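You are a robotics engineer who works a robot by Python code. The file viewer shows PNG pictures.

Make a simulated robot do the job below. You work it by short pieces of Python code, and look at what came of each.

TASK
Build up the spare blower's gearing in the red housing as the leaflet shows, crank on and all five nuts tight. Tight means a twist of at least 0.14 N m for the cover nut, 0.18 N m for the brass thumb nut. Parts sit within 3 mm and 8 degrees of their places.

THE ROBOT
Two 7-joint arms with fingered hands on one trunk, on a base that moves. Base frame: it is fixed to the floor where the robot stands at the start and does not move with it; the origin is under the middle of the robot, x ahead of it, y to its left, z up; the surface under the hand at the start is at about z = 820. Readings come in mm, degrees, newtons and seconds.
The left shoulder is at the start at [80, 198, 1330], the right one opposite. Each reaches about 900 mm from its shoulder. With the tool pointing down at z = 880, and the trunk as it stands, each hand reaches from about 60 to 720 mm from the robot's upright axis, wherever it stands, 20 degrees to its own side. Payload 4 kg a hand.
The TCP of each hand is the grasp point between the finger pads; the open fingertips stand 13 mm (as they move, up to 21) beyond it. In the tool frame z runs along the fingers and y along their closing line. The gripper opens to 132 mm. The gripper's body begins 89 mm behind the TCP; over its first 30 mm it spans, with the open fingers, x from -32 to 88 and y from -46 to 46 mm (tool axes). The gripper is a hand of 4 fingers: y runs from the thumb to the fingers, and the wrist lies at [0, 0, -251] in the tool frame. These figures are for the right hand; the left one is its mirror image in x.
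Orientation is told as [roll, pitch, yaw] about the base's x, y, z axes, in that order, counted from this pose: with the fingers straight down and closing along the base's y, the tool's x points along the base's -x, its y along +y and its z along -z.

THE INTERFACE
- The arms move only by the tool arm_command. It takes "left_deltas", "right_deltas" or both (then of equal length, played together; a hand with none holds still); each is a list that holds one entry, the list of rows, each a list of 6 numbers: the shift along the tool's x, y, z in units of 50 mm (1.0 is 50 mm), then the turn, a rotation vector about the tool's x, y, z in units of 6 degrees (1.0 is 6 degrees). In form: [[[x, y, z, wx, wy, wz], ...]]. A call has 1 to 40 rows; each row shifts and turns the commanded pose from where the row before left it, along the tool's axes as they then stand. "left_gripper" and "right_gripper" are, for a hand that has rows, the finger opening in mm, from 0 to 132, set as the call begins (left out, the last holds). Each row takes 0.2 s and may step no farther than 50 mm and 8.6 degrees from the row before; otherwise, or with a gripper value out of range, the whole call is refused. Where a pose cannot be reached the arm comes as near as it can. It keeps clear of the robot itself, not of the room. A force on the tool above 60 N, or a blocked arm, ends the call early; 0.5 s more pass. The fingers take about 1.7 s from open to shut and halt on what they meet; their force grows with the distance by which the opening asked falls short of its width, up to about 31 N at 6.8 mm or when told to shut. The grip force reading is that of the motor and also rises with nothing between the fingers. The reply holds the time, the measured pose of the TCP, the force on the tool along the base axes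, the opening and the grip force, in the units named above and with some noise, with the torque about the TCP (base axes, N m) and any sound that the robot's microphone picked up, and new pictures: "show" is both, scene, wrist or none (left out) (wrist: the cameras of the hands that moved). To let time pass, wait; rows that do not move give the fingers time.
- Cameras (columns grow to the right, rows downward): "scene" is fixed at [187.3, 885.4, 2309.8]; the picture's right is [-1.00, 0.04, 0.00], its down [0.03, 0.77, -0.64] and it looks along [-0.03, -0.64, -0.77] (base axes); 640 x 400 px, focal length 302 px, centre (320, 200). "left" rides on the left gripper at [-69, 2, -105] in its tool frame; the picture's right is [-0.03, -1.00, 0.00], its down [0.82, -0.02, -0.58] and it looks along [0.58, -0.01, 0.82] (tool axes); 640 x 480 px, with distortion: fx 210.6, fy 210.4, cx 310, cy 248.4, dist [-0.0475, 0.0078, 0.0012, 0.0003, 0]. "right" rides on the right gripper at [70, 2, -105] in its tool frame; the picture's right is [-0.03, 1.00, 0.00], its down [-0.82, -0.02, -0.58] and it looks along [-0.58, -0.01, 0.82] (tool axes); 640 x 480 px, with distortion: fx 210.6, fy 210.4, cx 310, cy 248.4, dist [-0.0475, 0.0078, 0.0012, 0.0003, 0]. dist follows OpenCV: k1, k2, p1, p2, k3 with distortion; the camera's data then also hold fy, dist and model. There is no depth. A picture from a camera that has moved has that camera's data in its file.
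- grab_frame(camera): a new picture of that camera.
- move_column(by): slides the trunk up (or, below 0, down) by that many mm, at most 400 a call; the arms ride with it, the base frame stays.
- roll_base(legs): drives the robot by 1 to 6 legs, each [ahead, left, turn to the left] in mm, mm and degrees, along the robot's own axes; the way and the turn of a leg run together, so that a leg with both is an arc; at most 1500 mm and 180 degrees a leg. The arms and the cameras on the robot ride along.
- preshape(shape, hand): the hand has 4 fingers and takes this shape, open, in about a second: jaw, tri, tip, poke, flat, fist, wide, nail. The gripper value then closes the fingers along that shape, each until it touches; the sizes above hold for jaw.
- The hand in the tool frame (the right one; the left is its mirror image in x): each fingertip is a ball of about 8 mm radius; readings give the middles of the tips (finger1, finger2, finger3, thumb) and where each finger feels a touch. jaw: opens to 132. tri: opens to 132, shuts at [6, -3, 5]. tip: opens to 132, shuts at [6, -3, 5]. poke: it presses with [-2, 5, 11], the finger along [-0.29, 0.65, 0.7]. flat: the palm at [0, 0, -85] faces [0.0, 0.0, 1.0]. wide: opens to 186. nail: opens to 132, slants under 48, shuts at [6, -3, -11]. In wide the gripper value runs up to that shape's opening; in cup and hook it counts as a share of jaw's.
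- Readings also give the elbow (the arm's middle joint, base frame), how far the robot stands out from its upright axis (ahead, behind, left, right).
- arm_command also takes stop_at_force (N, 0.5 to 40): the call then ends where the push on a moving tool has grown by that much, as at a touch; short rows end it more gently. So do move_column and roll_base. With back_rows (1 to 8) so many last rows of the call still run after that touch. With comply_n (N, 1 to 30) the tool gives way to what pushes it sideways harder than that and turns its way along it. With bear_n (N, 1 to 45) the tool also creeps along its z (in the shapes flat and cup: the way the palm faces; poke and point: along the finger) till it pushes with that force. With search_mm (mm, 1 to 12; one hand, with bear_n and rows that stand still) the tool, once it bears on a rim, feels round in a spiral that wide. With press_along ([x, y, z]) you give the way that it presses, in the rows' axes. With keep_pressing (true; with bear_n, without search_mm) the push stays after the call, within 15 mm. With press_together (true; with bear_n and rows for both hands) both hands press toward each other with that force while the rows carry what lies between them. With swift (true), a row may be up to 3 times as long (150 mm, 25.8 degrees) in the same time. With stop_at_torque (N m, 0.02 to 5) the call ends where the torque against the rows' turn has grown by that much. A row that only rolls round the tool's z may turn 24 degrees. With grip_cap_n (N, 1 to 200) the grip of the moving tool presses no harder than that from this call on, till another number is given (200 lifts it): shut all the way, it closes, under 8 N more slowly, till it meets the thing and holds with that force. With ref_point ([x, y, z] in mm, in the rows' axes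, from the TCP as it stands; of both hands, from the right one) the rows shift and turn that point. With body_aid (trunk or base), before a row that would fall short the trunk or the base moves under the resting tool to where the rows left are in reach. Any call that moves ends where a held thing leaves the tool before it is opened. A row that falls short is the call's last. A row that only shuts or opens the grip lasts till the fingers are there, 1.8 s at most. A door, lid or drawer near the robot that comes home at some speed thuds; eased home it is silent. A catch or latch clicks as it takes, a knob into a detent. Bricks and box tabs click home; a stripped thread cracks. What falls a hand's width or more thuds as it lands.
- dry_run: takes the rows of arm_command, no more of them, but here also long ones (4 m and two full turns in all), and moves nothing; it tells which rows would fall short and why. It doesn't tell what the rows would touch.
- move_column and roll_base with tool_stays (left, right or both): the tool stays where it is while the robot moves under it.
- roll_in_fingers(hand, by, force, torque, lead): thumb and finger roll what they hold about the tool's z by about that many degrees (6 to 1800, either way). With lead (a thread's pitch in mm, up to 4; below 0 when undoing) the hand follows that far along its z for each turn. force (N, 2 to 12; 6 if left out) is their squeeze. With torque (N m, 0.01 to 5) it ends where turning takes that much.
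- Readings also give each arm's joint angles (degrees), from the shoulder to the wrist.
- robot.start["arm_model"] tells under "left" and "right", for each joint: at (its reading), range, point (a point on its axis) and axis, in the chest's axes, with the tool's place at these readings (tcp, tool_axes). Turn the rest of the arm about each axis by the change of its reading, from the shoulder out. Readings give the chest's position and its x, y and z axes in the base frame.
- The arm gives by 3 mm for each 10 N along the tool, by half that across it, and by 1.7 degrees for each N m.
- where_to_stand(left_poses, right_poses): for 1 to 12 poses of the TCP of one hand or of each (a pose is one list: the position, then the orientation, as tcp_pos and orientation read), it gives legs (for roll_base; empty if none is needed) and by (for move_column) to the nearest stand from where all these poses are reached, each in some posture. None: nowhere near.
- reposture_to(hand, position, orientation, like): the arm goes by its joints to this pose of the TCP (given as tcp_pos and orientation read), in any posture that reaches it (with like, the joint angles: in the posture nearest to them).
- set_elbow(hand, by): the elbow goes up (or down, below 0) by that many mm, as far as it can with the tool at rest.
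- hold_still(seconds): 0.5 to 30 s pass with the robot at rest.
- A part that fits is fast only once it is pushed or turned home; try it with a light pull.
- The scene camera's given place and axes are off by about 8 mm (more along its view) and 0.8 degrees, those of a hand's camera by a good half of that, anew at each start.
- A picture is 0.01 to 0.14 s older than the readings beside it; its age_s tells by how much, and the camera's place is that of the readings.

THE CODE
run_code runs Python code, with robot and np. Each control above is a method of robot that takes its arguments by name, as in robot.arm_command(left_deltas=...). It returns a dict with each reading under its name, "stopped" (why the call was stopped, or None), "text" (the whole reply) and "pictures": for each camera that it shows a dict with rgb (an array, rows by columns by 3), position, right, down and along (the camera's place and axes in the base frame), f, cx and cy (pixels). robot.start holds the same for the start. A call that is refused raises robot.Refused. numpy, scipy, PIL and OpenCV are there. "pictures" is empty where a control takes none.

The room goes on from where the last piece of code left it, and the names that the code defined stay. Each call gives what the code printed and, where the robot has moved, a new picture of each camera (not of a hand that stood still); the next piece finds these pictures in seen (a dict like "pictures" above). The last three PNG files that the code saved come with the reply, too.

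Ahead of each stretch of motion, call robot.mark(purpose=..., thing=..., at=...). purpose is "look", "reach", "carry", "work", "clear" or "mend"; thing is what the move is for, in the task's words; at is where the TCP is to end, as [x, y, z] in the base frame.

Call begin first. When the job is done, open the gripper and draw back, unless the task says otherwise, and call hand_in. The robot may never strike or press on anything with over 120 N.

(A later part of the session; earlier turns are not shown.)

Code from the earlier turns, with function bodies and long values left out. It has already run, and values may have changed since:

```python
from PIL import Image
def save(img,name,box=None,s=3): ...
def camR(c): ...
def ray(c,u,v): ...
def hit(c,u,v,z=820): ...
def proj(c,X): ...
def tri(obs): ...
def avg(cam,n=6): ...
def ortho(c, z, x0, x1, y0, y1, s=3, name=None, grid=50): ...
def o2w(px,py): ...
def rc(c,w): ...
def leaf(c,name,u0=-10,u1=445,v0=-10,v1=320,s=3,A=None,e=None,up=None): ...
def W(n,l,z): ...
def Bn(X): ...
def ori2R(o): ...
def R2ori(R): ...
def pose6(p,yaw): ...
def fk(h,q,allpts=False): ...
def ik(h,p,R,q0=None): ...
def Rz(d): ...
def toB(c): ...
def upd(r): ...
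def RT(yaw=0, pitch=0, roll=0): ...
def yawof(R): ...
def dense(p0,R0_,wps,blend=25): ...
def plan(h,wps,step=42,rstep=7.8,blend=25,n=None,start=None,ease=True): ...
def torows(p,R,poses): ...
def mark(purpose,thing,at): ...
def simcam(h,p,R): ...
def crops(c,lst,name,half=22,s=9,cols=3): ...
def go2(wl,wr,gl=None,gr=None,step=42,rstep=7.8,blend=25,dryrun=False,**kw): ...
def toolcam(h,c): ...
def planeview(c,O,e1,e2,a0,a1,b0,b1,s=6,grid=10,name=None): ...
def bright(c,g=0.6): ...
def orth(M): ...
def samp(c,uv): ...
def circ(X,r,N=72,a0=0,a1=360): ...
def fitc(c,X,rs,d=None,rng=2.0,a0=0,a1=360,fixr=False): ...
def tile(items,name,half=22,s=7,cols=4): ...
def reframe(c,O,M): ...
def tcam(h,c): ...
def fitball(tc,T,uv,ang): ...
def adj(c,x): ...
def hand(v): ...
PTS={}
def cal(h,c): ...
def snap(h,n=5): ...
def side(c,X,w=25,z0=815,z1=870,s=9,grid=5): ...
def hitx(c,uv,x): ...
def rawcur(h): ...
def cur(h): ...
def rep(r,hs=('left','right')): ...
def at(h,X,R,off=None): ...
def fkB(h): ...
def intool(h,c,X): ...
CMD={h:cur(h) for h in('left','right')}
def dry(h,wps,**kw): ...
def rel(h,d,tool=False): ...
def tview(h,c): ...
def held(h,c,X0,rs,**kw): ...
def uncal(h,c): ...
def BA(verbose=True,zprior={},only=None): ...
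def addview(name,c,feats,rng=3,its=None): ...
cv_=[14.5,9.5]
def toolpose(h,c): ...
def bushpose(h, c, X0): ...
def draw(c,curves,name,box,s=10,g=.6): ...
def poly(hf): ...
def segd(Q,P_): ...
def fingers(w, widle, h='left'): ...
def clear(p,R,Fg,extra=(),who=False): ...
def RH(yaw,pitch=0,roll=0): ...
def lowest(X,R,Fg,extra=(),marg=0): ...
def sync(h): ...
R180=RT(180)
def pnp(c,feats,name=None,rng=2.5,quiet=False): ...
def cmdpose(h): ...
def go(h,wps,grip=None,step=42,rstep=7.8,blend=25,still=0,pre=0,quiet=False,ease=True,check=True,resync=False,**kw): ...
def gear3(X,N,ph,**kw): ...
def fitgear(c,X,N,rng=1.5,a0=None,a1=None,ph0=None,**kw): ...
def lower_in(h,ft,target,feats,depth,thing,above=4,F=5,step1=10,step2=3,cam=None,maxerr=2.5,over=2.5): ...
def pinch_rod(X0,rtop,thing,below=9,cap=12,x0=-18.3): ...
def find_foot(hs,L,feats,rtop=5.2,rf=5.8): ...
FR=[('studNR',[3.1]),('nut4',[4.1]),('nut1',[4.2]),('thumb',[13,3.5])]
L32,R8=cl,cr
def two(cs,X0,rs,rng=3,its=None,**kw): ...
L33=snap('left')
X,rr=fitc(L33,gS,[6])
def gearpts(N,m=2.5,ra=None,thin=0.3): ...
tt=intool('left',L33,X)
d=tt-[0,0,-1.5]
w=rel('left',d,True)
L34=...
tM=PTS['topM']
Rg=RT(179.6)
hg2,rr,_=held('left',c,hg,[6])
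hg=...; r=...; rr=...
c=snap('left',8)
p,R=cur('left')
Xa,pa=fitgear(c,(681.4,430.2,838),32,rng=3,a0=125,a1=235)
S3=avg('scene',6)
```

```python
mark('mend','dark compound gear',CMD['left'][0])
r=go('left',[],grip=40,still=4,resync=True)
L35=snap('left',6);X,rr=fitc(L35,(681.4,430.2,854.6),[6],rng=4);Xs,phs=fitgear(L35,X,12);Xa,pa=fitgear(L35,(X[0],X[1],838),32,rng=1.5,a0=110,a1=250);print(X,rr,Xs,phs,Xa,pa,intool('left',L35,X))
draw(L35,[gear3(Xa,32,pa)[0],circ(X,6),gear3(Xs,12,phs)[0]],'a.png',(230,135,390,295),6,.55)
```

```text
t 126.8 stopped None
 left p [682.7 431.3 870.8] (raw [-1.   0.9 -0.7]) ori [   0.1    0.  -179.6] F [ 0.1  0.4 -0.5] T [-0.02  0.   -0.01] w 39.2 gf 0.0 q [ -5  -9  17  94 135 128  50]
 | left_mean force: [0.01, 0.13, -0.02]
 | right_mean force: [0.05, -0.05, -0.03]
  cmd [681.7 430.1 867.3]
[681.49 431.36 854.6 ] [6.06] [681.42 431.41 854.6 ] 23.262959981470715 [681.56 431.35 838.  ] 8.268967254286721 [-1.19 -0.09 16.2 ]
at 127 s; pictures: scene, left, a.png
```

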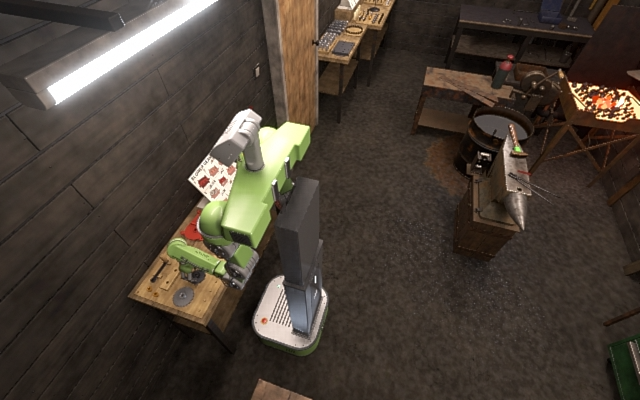

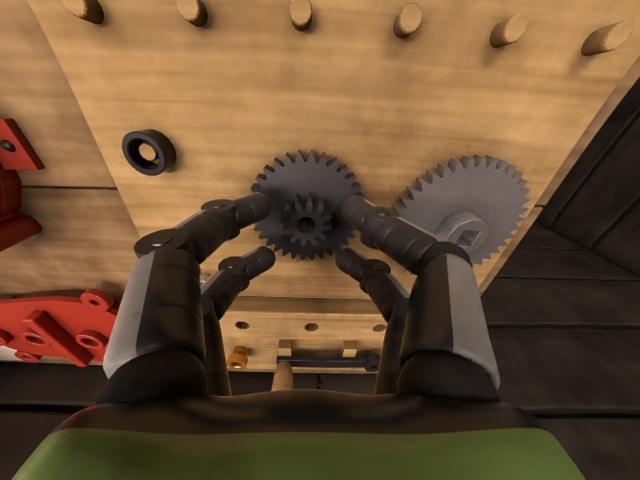

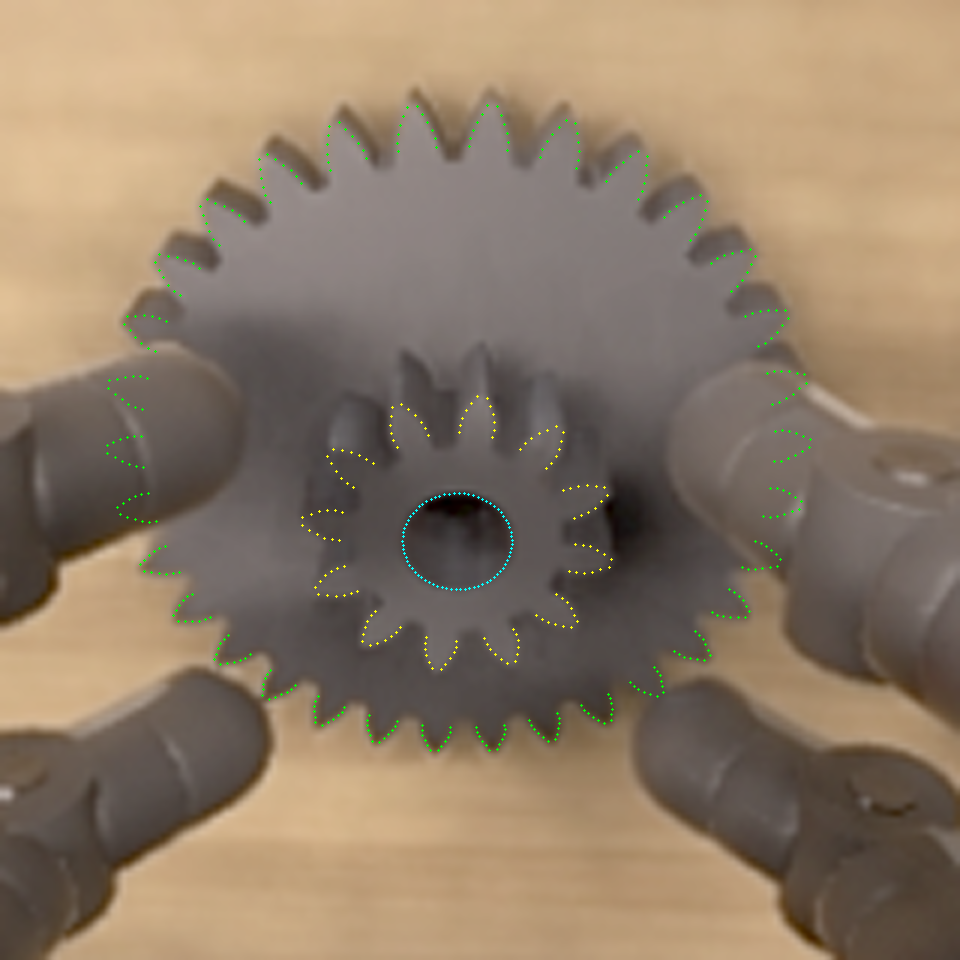

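```python
Rg0=RT(188.3);g=np.array([X[0],X[1],850.6])+(CMD['left'][0]-cur('left')[0])
mark('mend','dark compound gear',g)
r=go('left',[(g+[0,0,9],Rg0),(g,Rg0)],step=4,blend=2,stop_at_force=2.5,ease=False)
c=snap('left');hg,rr,_=held('left',c,intool('left',c,X),[6]);print(hg,rr)
r=go('left',[],grip=0,still=6,grip_cap_n=9);print(r['left_fingertips'])
c=snap('left');hg,rr,_=held('left',c,hg,[6]);print(hg,rr)
draw(tview('left',c),[circ(hg,6)],'a.png',(230,150,390,310),6,.6)
```

```text
t 128.5 stopped stopped in row 6 (left hand): the force on the tool changed by as much as was asked; the commanded pose now lies on the row's line, as far along as the tool got
 left p [680.5 430.2 853. ] (raw [-0.2  1.3  1.3]) ori [  -0.1   -0.3 -172.2] F [-0.5  0.3  1. ] T [-0.02  0.02  0.  ] w 39.5 gf 0.0 q [ -5  -8  14  93 137 123  60]
 | stopped in row 6 (left hand): the force on the tool changed by as much as was asked; the commanded pose now lies on the row's line, as far along as the tool got
  cmd [681.  431.8 850.2]
[-0.71 -0.14 -1.65] [6.07]
t 130.7 stopped None
 left p [680.8 429.8 853. ] (raw [-0.2  1.3  1.3]) ori [  -0.1   -0.3 -172.2] F [ 1.7  0.4 -0.5] T [-0.04 -0.01 -0.03] w 10.8 gf 6.4 q [ -5  -8  14  93 137 123  60]
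 | left_mean force: [-0.31, -0.27, 0.32]
 | left_touch: [[-14.9, 5.7, 3.7], [14.2, 8.8, 2.3], [13.4, -11.3, 2.7], [-15.0, -8.0, 3.1]]
 | right_mean force: [-0.05, -0.1, 0.01]
  cmd [680.4 430.9 853.6]
[[-17.7, 9.1, 5.0], [17.7, 10.1, 3.8], [18.2, -10.1, 4.1], [-18.8, -12.3, 4.3]]
[-0.06 -1.02 -1.65] [6.05]
at 131 s; pictures: scene, left, a.png
```

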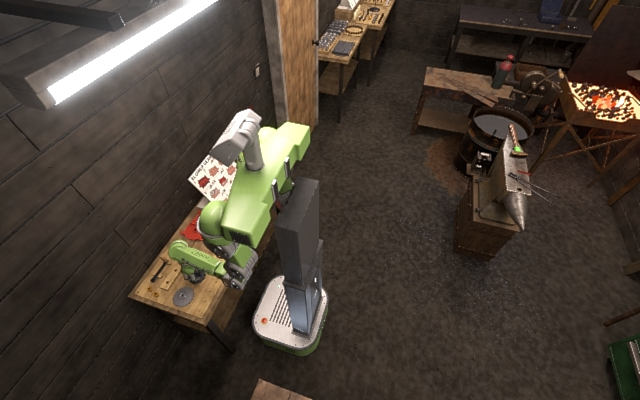

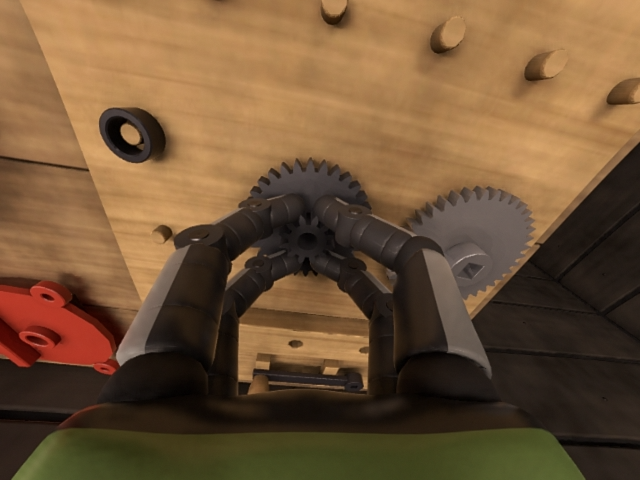

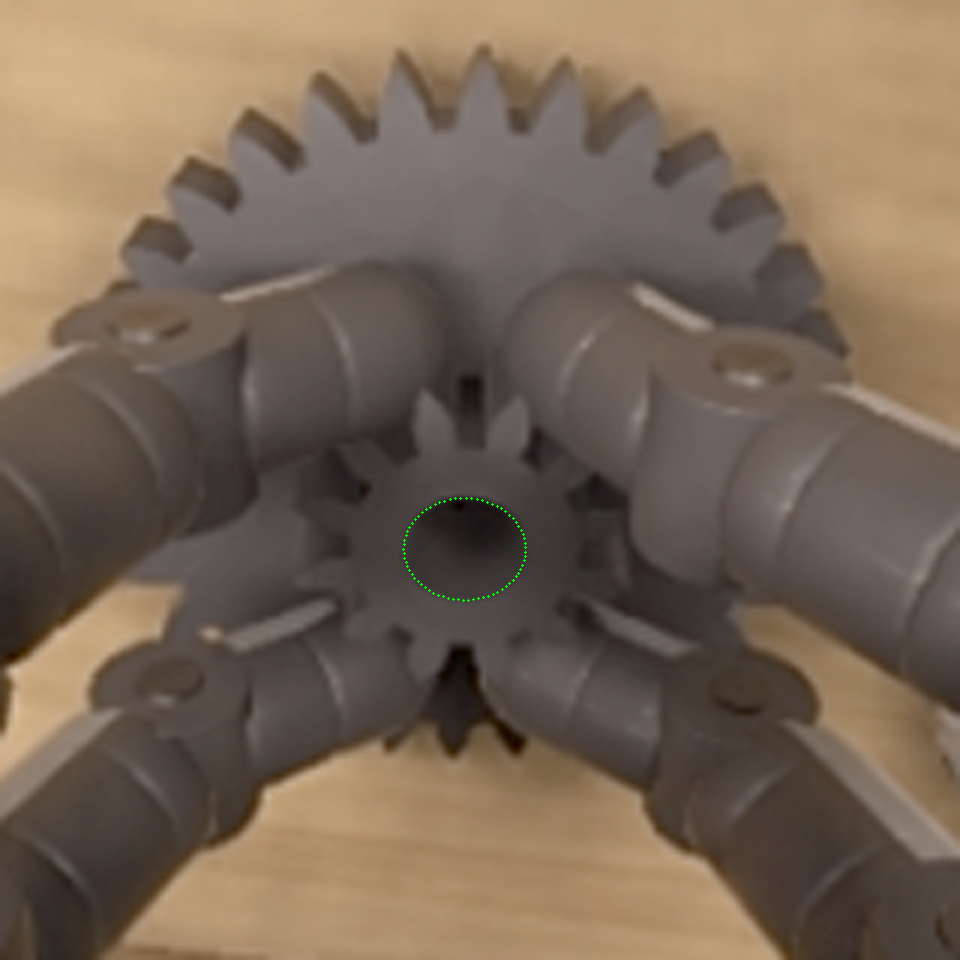

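```python
p=CMD['left'][0];mark('carry','dark compound gear',p+[0,0,16])
r=go('left',[(p+[0,0,16],None)],step=3,ease=False,still=3,grip_cap_n=7);print(r['left_fingertips'])
c=snap('left');hg2,rr,_=held('left',c,hg,[6]);print(hg2,rr)
F_=np.diag([1.,-1,-1]);cc=reframe(tview('left',c),np.zeros(3),F_)
Xa,pa=fitgear(cc,F_@(hg2+[0,0,16.6]),32,a0=125,a1=235);print(F_@Xa,pa)
draw(cc,[circ(F_@hg2,6),gear3(Xa,32,pa)[0]],'a.png',(230,150,390,310),6,.6)
```

```text
t 132.5 stopped stopped in row 7 (left hand): the held thing left the tool; the commanded pose is now the measured one
 left p [680.7 431.5 868.7] (raw [ 0.2 -0.6 -1.1]) ori [  -0.1   -0.3 -172.1] F [ 0.3  0.6 -0.3] T [-0.01 -0.    0.01] w 7.0 gf 6.8 q [ -5  -9  16  94 135 127  57]
 | stopped in row 7 (left hand): the held thing left the tool; the commanded pose is now the measured one
  cmd [680.4 430.9 869.6]
[[-17.6, 3.0, 3.4], [18.0, 6.0, 1.9], [17.7, -6.6, 3.8], [-19.2, -9.3, 3.6]]
[ 2.78  1.3  -1.65] [5.89]
[ 1.39  2.65 14.95] 8.43700872860467
at 133 s; pictures: scene, left, a.png
```

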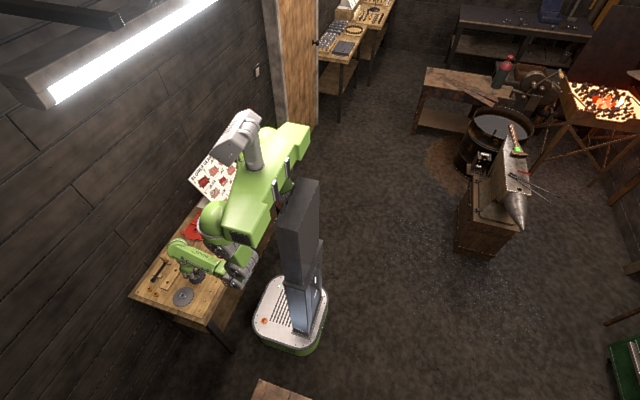

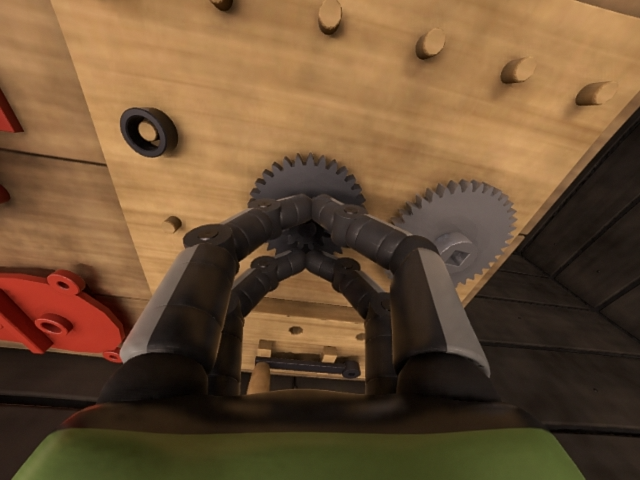

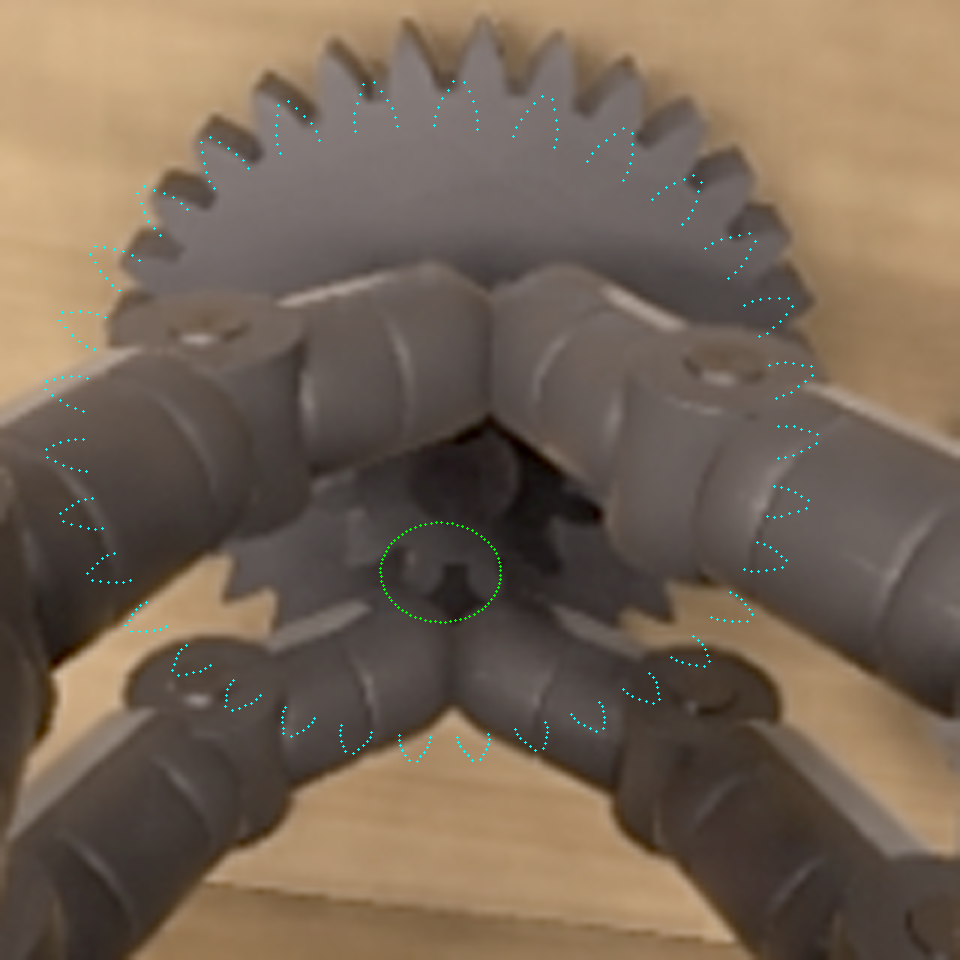

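```python
exS=[(PTS['topR'],6,917.5),(np.array([637.9,150.6,0]),8.5,892),(np.array([637.9,150.6,0]),6,928),(np.array([637.9,150.6,0]),3,943)]
for k in range(-9,10):
    yaw=179.6+11.25*k;R=RT(yaw);o=[]
    for z in(874,880):
        pp=at('left',(638,85.1,z),R,(-18,0,4.5));o+=[clear(pp,R,fingers(22.5,6),exS),clear(pp,R,fingers(28,28),exS)]
    print(round(yaw,1),np.round(o,1))
```

```text
78.3 [ 0.9 -9.4  0.9 -6.2]
89.6 [ 2.7 -5.7  2.7 -3.7]
100.8 [  0.7 -10.2   0.7  -6.6]
112.1 [ -2.3 -11.   -2.3  -9.2]
123.3 [ -7.8 -10.7  -7.8  -9.2]
134.6 [-13.2 -13.6 -10.9 -13.6]
145.8 [-6.7 -9.7 -3.9 -7.5]
157.1 [-0.4 -4.5  0.9 -3.2]
168.3 [-4.  -4.8 -3.  -4.2]
179.6 [ -8.8 -10.6  -6.7  -9.4]
190.8 [-3.1 -6.7 -2.2 -5.1]
202.1 [ -3.1 -10.7  -1.2  -8.7]
213.3 [ -3.2 -11.2  -0.9  -9.3]
224.6 [ -3.6 -10.4  -3.6  -9.2]
235.8 [  1.3 -10.7   3.   -8.3]
247.1 [ 3.9 -8.5  5.7 -5.6]
258.4 [ 2.7 -3.4  4.6 -1.6]
269.6 [ 3.  -1.1  4.9  0.6]
280.9 [ 4.7 -2.7  6.5 -0.9]
at 133 s; pictures: none, as the robot has not moved
```

```python
R=RT(89.6)
for z in(874,880):
    pp=at('left',(638,85.1,z),R,(18,0,4.5));print(clear(pp,R,fingers(6,22.5),exS,who=True),clear(pp,R,fingers(26.5,26.5),exS,who=True))
p=CMD['left'][0];mark('mend','dark compound gear',at('left',(681.4,431,848),Rg0,(18,0,5)))
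r=go('left',[(p+Rg0@np.array([-18,0,-1.]),None)],grip=48,step=6,pre=1,still=1,resync=True)
c=snap('left',6);X,rr=fitc(c,(681.4,431,854.6),[6],rng=4);Xs,phs=fitgear(c,X,12);Xa,pa=fitgear(c,(X[0],X[1],838),32,rng=1.5,a0=110,a1=250);print(X,rr,Xs,phs,Xa,pa,intool('left',c,X))
draw(c,[gear3(Xa,32,pa)[0],circ(X,6),gear3(Xs,12,phs)[0]],'a.png',(230,155,390,315),6,.55)
```

```text
[13.2  13.42  3.78  2.99] [ 5.5  11.67  0.75 -0.02]
[13.2  13.42  5.64  4.86] [ 7.11 13.99  2.48  1.73]
t 135.0 stopped None
 left p [662.3 427.1 868.7] (raw [ 0.1  0.1 -0.1]) ori [   0.    -0.3 -172.2] F [-0.2 -0.3  0.3] T [0.01 0.01 0.02] w 46.3 gf 0.0 q [ -6 -12  16  97 134 128  58]
  cmd [663.  428.5 869.1]
[680.01 431.17 854.6 ] [6.01] [679.97 431.16 854.6 ] 20.951678155968455 [680.3 430.4 838. ] 4.85779539406917 [18.14 -1.59 13.99]
at 135 s; pictures: scene, left, a.png
```

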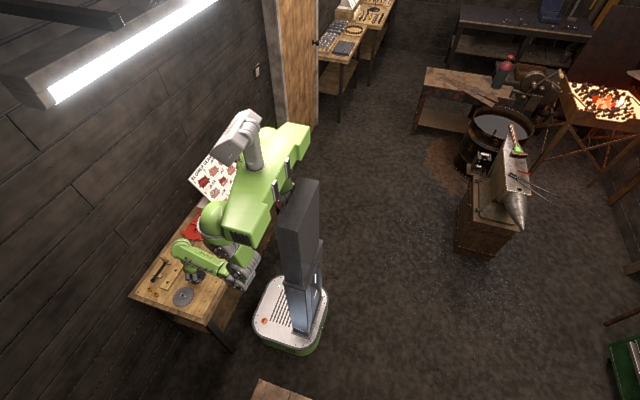

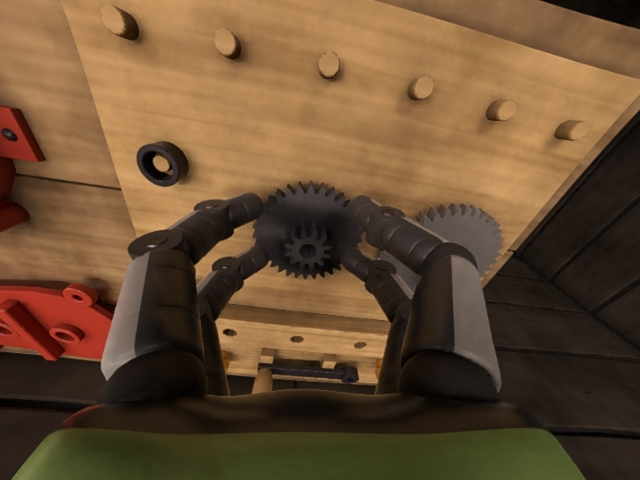

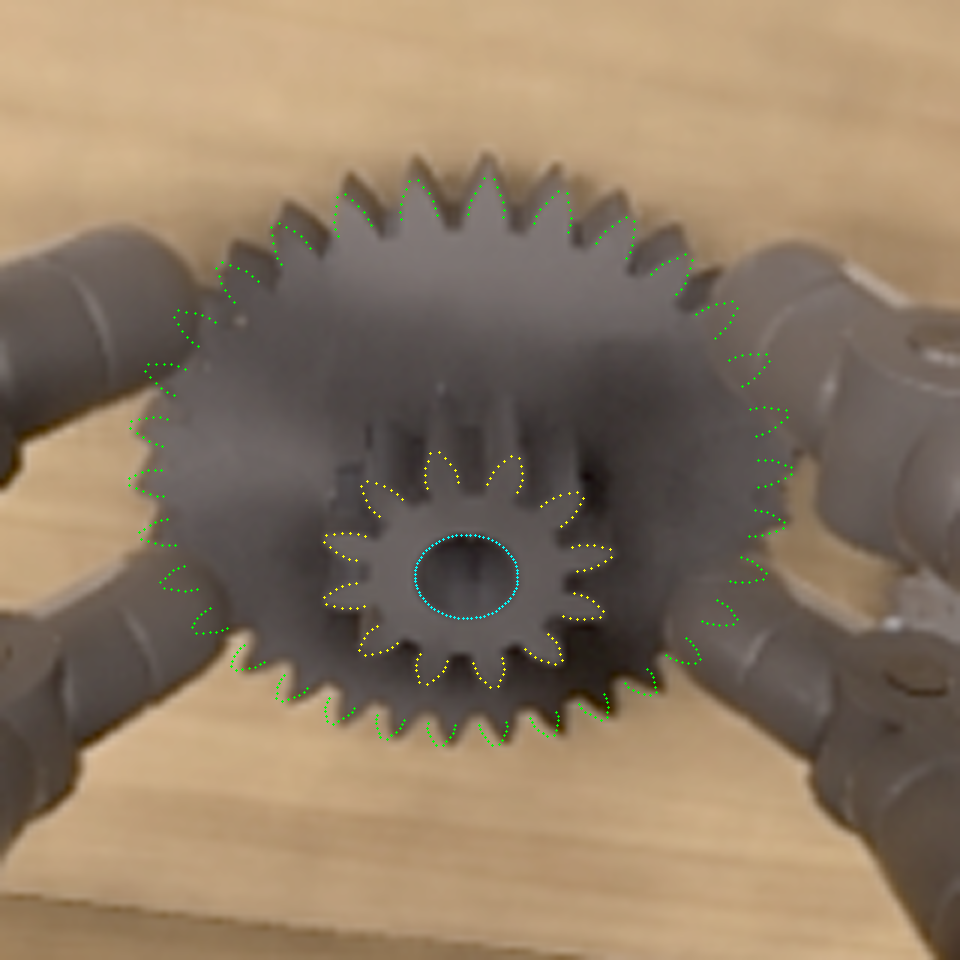

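```python
Rg0=RT(186.0);off=CMD['left'][0]-cur('left')[0]
g=at('left',X,Rg0,(18,0,-1.5))+off;mark('mend','dark compound gear',g)
r=go('left',[(g+[0,0,8],Rg0),(g,Rg0)],step=4,blend=2,stop_at_force=3,ease=False)
r=go('left',[],grip=0,still=6,grip_cap_n=20);print(r['left_fingertips'])
c=snap('left');hg,rr,_=held('left',c,(18,0,-1.5),[6]);print(hg,rr)
p=CMD['left'][0];mark('carry','dark compound gear',p+[0,0,16])
r=go('left',[(p+[0,0,4],None)],step=2,ease=False,still=3);print(r['left_fingertips'])
c=snap('left');hg2,rr,_=held('left',c,hg,[6]);print(hg2,rr)
cc=reframe(tview('left',c),np.zeros(3),F_)
Xa,pa=fitgear(cc,F_@(hg2+[0,0,16.6]),32,a0=-70,a1=70);print(F_@Xa,pa)
draw(cc,[circ(F_@hg2,6),gear3(Xa,32,pa)[0]],'a.png',(230,160,390,320),6,.6)
```

```text
t 136.2 stopped None
 left p [663.5 429.2 854. ] (raw [-0.7 -0.1 -0.5]) ori [  -0.2    0.1 -173.9] F [-0.8  0.5  0.2] T [0.01 0.03 0.02] w 46.3 gf 0.2 q [ -6 -11  15  96 137 123  59]
  cmd [662.2 429.3 853.1]
t 138.8 stopped stopped in row 1 (left hand): the held thing left the tool; the commanded pose is now the measured one
 left p [662.7 429.  852.6] (raw [-0.   1.5 -0.7]) ori [  -0.1    0.1 -174. ] F [-0.  -0.9 -1. ] T [ 0.01  0.04 -0.01] w 7.2 gf 19.6 q [ -6 -11  14  96 137 123  59]
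 | left_mean force: [-0.21, 0.09, 1.09]
 | left_touch: [-, [18.8, 15.8, 5.3], [18.2, -16.0, 5.0], -]
 | right_mean force: [-0.08, -0.03, -0.01]
 | stopped in row 1 (left hand): the held thing left the tool; the commanded pose is now the measured one
  cmd [662.2 429.3 853.1]
[[-18.0, 6.2, 3.6], [17.8, 19.6, 5.0], [17.6, -20.1, 5.2], [-19.2, -3.4, 3.7]]
[18.81  0.1  -1.5 ] [6.09]
t 140.7 stopped None
 left p [662.  429.6 855.5] (raw [-0.3  0.2 -0.5]) ori [  -0.1   -0.1 -173.9] F [ 0.4  0.  -5.2] T [0.01 0.06 0.05] w 7.1 gf 20.0 q [ -6 -12  15  96 137 124  58]
 | left_mean force: [-0.06, -0.21, -3.87]
 | left_touch: [-, [17.5, 15.8, 4.5], [18.2, -16.2, 4.9], -]
 | right_mean force: [-0.2, 0.02, 0.17]
  cmd [662.6 429.8 856.3]
[[-18.0, 6.2, 3.6], [17.8, 19.6, 5.0], [17.6, -20.1, 5.2], [-19.2, -3.4, 3.7]]
[17.89  0.14 -1.5 ] [6.02]
[18.12  0.21 15.1 ] 0.05971288484800992
at 141 s; pictures: scene, left, a.png
```

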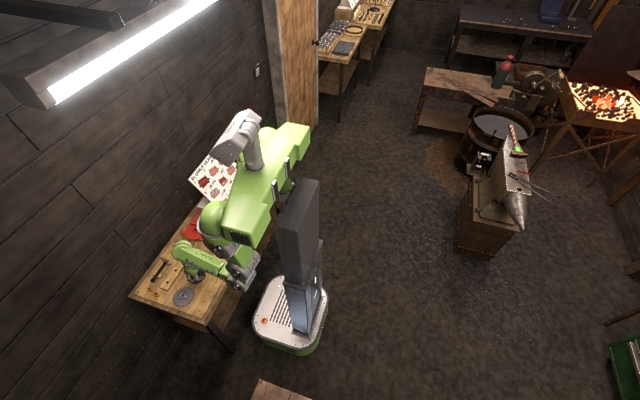

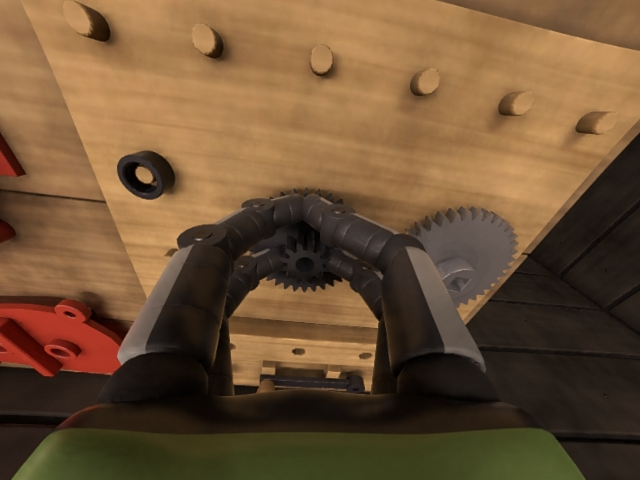

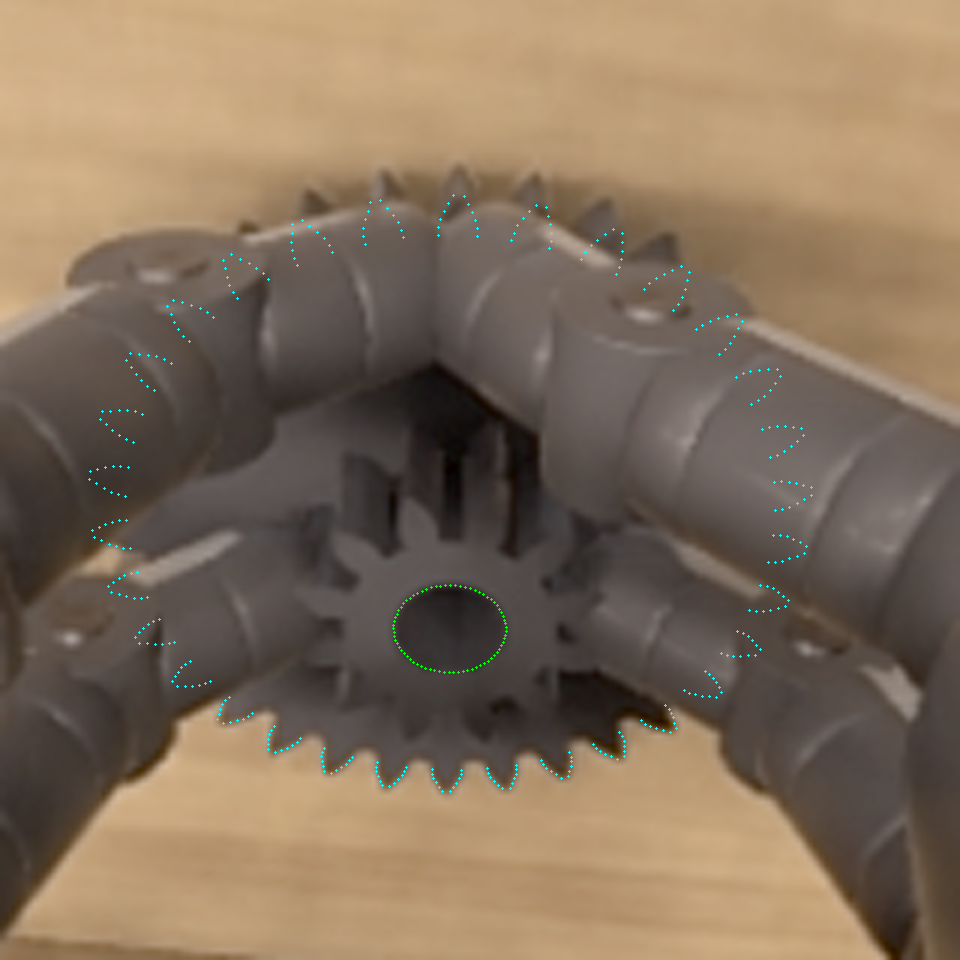

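```python
def gear_inhand(c,hg,dz=16.6,N=32,rb=6,name='a.png'):
    hg2,rr,_=held('left',c,hg,[rb]);cc=reframe(tview('left',c),np.zeros(3),F_)
    Xa,pa=fitgear(cc,F_@(hg2+[0,0,dz]),N,a0=-70,a1=70);print('bore',hg2,rr,'disc',F_@Xa,'phase',round(pa,2))
    if name: draw(cc,[circ(F_@hg2,rb),gear3(Xa,N,pa)[0]],name,(230,160,390,320),5,.6)
    return hg2,F_@Xa,pa
p=CMD['left'][0]
r=go('left',[(p+[0,0,18],None)],step=5,still=3);print(r['left_fingertips'])
hg3,gd,pa=gear_inhand(snap('left'),hg2)
```

```text
t 145.1 stopped None
 left p [662.8 430.7 872.9] (raw [ 0.4 -1.6  0.1]) ori [  -0.3   -0.1 -173.8] F [ 0.6  0.1 -3.6] T [0.04 0.09 0.  ] w 7.1 gf 19.8 q [ -6 -12  17  98 134 129  55]
 | left_mean force: [-0.17, 0.2, -3.97]
 | left_touch: [-, [18.0, 16.0, 5.5], [18.6, -16.7, 4.2], -]
 | right_mean force: [0.06, 0.27, -0.19]
  cmd [662.6 429.8 874.3]
[[-18.0, 6.2, 3.6], [17.8, 19.6, 5.0], [17.6, -20.1, 5.2], [-19.2, -3.4, 3.7]]
bore [17.37  0.16 -1.5 ] [5.97] disc [17.49  0.2  15.1 ] phase 0.06
at 146 s; pictures: scene, left, a.png
```

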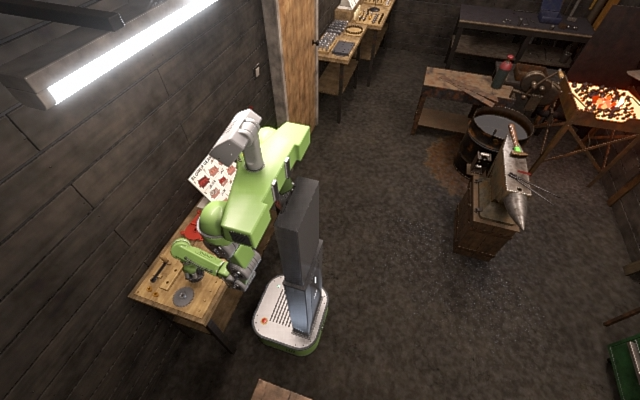

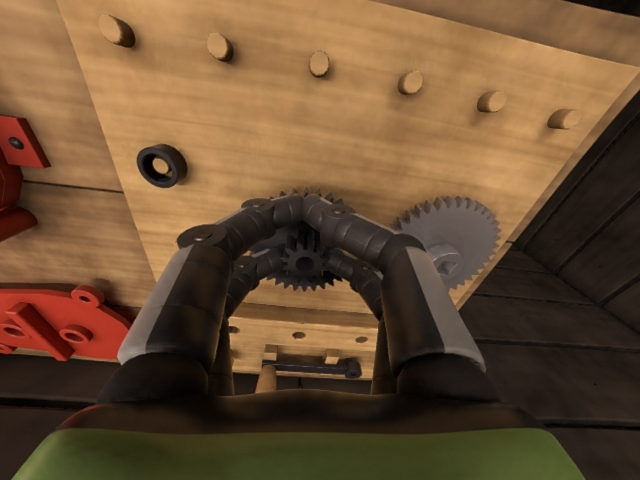

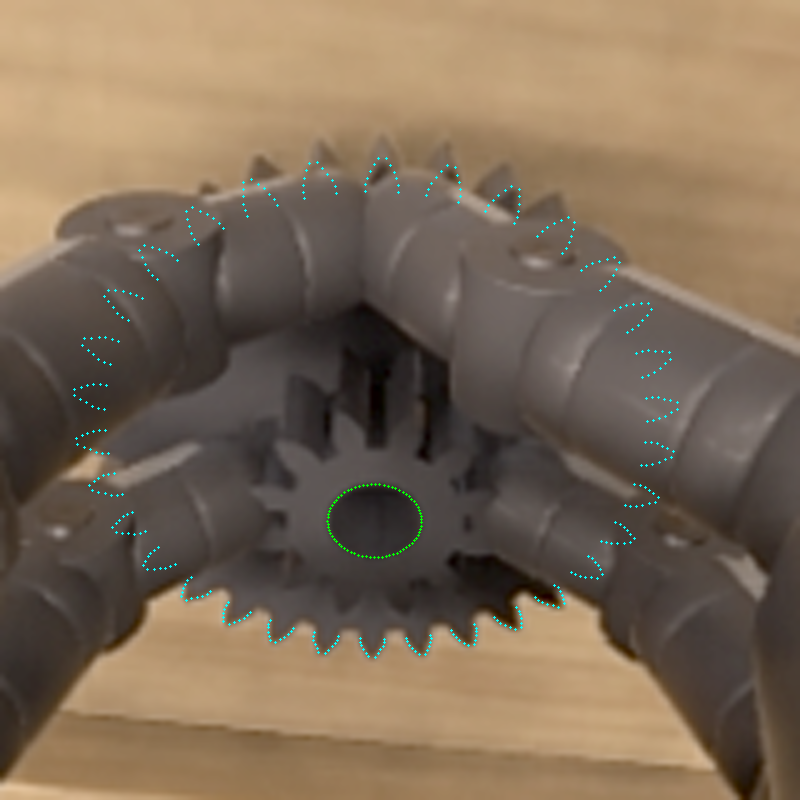

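```python
sync('left');p=CMD['left'][0];Rg=RT(89.0);tM=PTS['topM'];fg=np.array([18.1,0.2,26.0])
g=at('left',tM+[0,0,9],Rg,fg);mark('carry','dark compound gear',g)
r=go('left',[((p[0],p[1]-10,960),RT(170),50),((645,260,984),RT(112),50),((g[0],g[1]+8,984),Rg,14),(g,Rg)],step=34,still=1,resync=True,grip_cap_n=27);print(r['left_fingertips'])
F90=[('studFL',[3.1]),('studNL',[3.1]),('covL',cv_),('covM',cv_),('earNL',[13,4.5])]
cl,o=pnp(snap('left',3),F90,'b.png');hg4,gd,pa=gear_inhand(cl,hg3)
p,R=toolpose('left',cl);fg=np.array([18.1,hg4[1],25.1+(18.0-hg4[0])/.84]);print('fg',fg,'foot',p+R@fg,'top',tM,yawof(R))
cr=snap('right',3);u=proj(cr,p+R@fg)[0].astype(int)
draw(dict(R8,rgb=cr['rgb']),[gear3(p+R@fg,32,yawof(R)[2])[0],gear3(p+R@fg+[0,0,10],32,yawof(R)[2])[0],circ(tM,6)],'c.png',(u[0]-70,u[1]-60,u[0]+70,u[1]+60),7)
```

```text
t 151.9 stopped None
 left p [636.3 101.9 953.9] (raw [ 0.9  0.6 -0.8]) ori [-0.1  0.1 89.1] F [ 0.4 -0.1 -4.4] T [ 0.06  0.02 -0.01] w 7.1 gf 26.9 q [-51   8  31  69 128 138  -2]
 | left_touch: [-, [18.1, 15.6, 3.5], [17.8, -16.1, 4.4], -]
  cmd [638.4 102.9 952.7]
[[-17.7, 5.7, 4.0], [18.5, 19.8, 3.8], [18.3, -19.9, 4.0], [-19.2, -3.4, 3.7]]
pnp shift [0.68 0.84 0.14] rot [-0.03 -0.09 -0.03] {'studFL': [1.7, -2.2], 'studNL': [-0.0, 0.3], 'covL': [-0.0, 0.2], 'covM': [-0.1, 0.2], 'earNL': [-0.4, -0.1]}
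bore [16.96 -0.24 -1.5 ] [5.71] disc [17.47 -0.18 15.1 ] phase 11.21
fg [18.1  -0.24 26.34] foot [637.22  84.37 927.65] top [637.9  84.8 917.7] [-0.01  0.16 89.16]
at 155 s; pictures: scene, left, b.png, a.png, c.png
```

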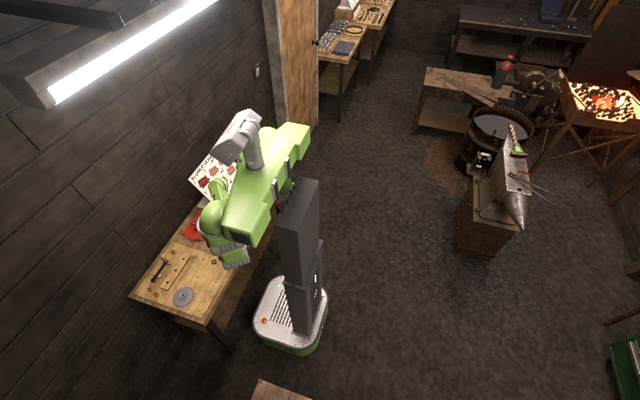

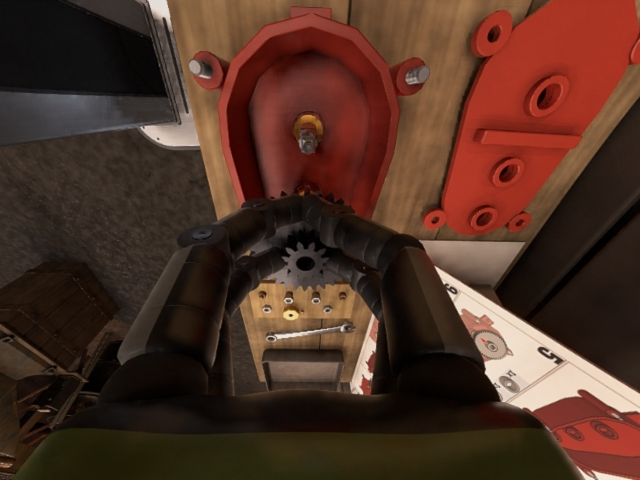

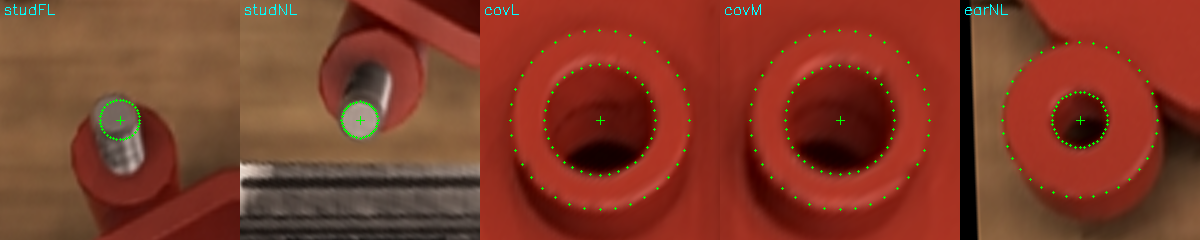

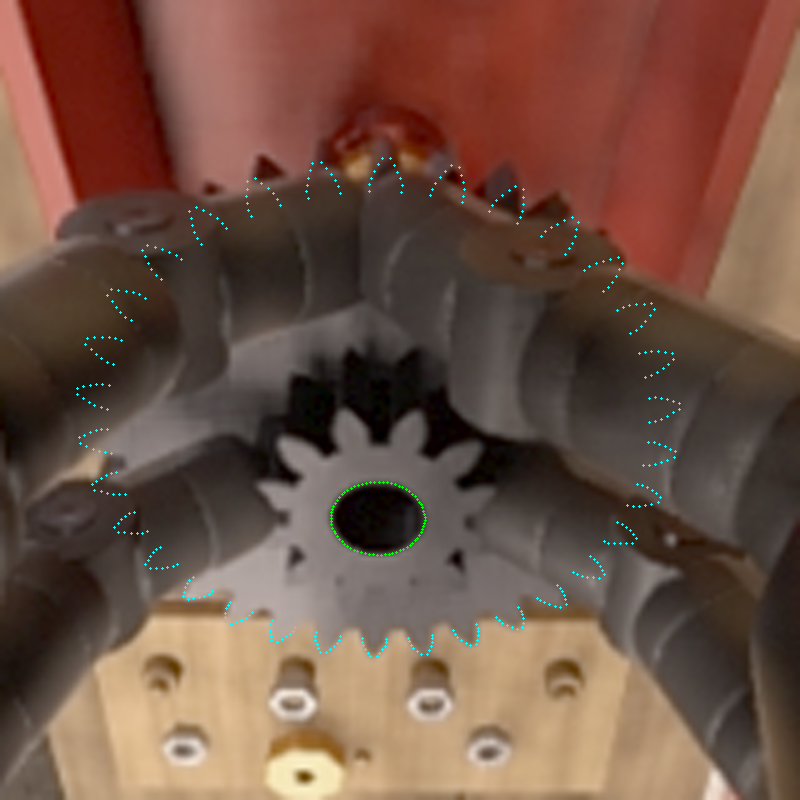

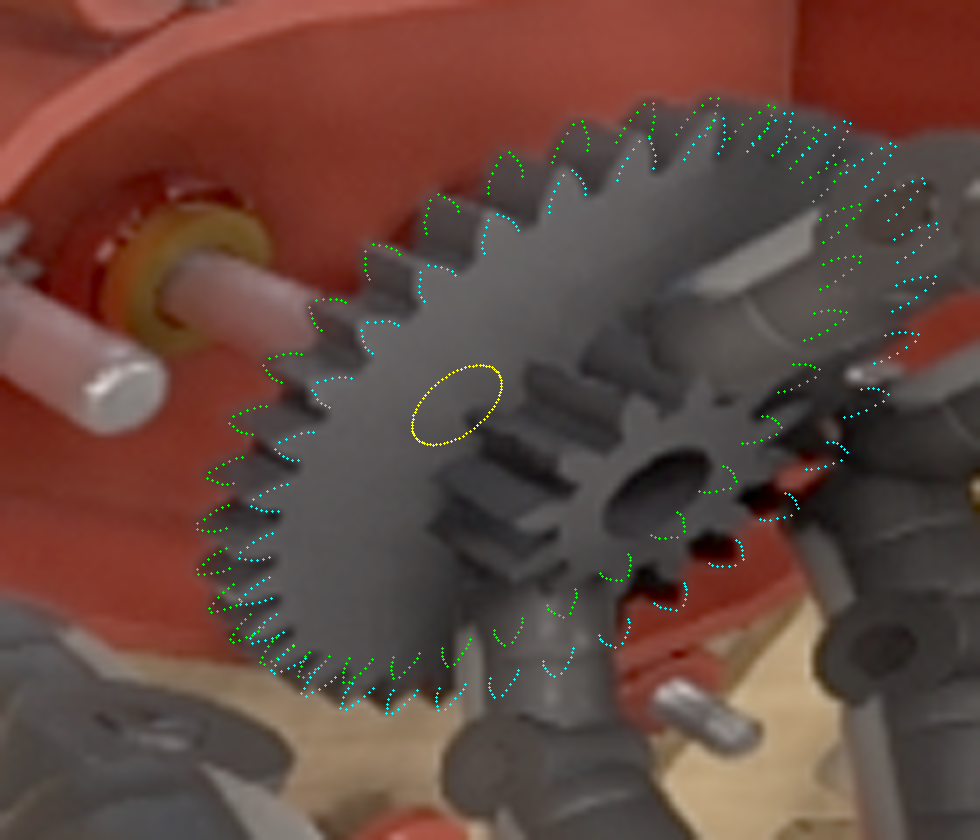

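```python
w=rel('left',(0.7,0.4,-24));mark('work','dark compound gear',w[0]-[0,0,45])
r=go('left',[rel('left',(0.7,0.4,-4)),w],step=3,blend=1,stop_at_force=4,ease=False,check=False)
if r['ok']:
    r=go('left',[rel('left',(0.1,0.2,-33))],step=5,stop_at_force=5,ease=False,check=False)
if r['ok']:
    r=go('left',[rel('left',(0,0,-13))],step=2.5,stop_at_force=3.5,ease=False,check=False)
cl,o=pnp(snap('left',3),F90[1:]);hg5,gd,pa=gear_inhand(cl,hg4)
p,R=toolpose('left',cl);fg=np.array([18.1,hg5[1],25.1+(18.0-hg5[0])/.84]);print('fg',fg,'foot',p+R@fg,yawof(R))
cr=snap('right',3);save(bright(cr,.7)['rgb'],'c.png',(430,115,570,215),7)
```

```text
t 157.1 stopped None
 left p [637.6 102.3 928.5] (raw [0.7 2.  0.6]) ori [-0.2  0.1 89.1] F [ 0.   0.8 -3.2] T [ 0.08 -0.    0.  ] w 7.1 gf 27.1 q [-51   9  26  69 132 131   2]
 | left_touch: [-, [18.2, 15.4, 4.2], [17.9, -16.7, 4.0], -]
  cmd [637.5 102.6 929.5]
t 159.2 stopped None
 left p [638.6 101.9 897. ] (raw [-0.3  1.3 -0.4]) ori [-0.1  0.  89.1] F [-0.2  0.5 -4.4] T [ 0.09 -0.01  0.01] w 7.1 gf 26.9 q [-51  11  22  67 137 123   7]
 | left_touch: [-, [17.2, 16.1, 4.2], [17.8, -15.7, 3.7], -]
  cmd [637.6 102.8 896.5]
t 161.0 stopped stopped in row 6 (left hand): the force on the tool changed by as much as was asked; the commanded pose now lies on the row's line, as far along as the tool got
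 left p [637.7 104.  888.5] (raw [-0.2 -0.4  0.7]) ori [-0.1  0.2 89.1] F [ 0.5  3.8 -1.3] T [ 0.02 -0.02  0.01] w 7.2 gf 27.3 q [-50  11  20  67 138 121   8]
 | left_touch: [-, [18.4, 16.1, 4.3], [19.1, -15.3, 3.5], -]
 | stopped in row 6 (left hand): the force on the tool changed by as much as was asked; the commanded pose now lies on the row's line, as far along as the tool got
  cmd [637.6 102.8 883.5]
pnp shift [-0.12 -0.35  0.8 ] rot [ 0.    0.07 -0.05] {'studNL': [-0.1, 0.1], 'covM': [0.1, -0.0]}
bore [16.98 -0.29 -1.5 ] [6.08] disc [19.61  0.1  15.1 ] phase 0.06
fg [18.1  -0.29 26.32] foot [637.89  85.38 863.01] [-0.16  0.21 89.17]
at 163 s; pictures: scene, left, a.png, c.png
```

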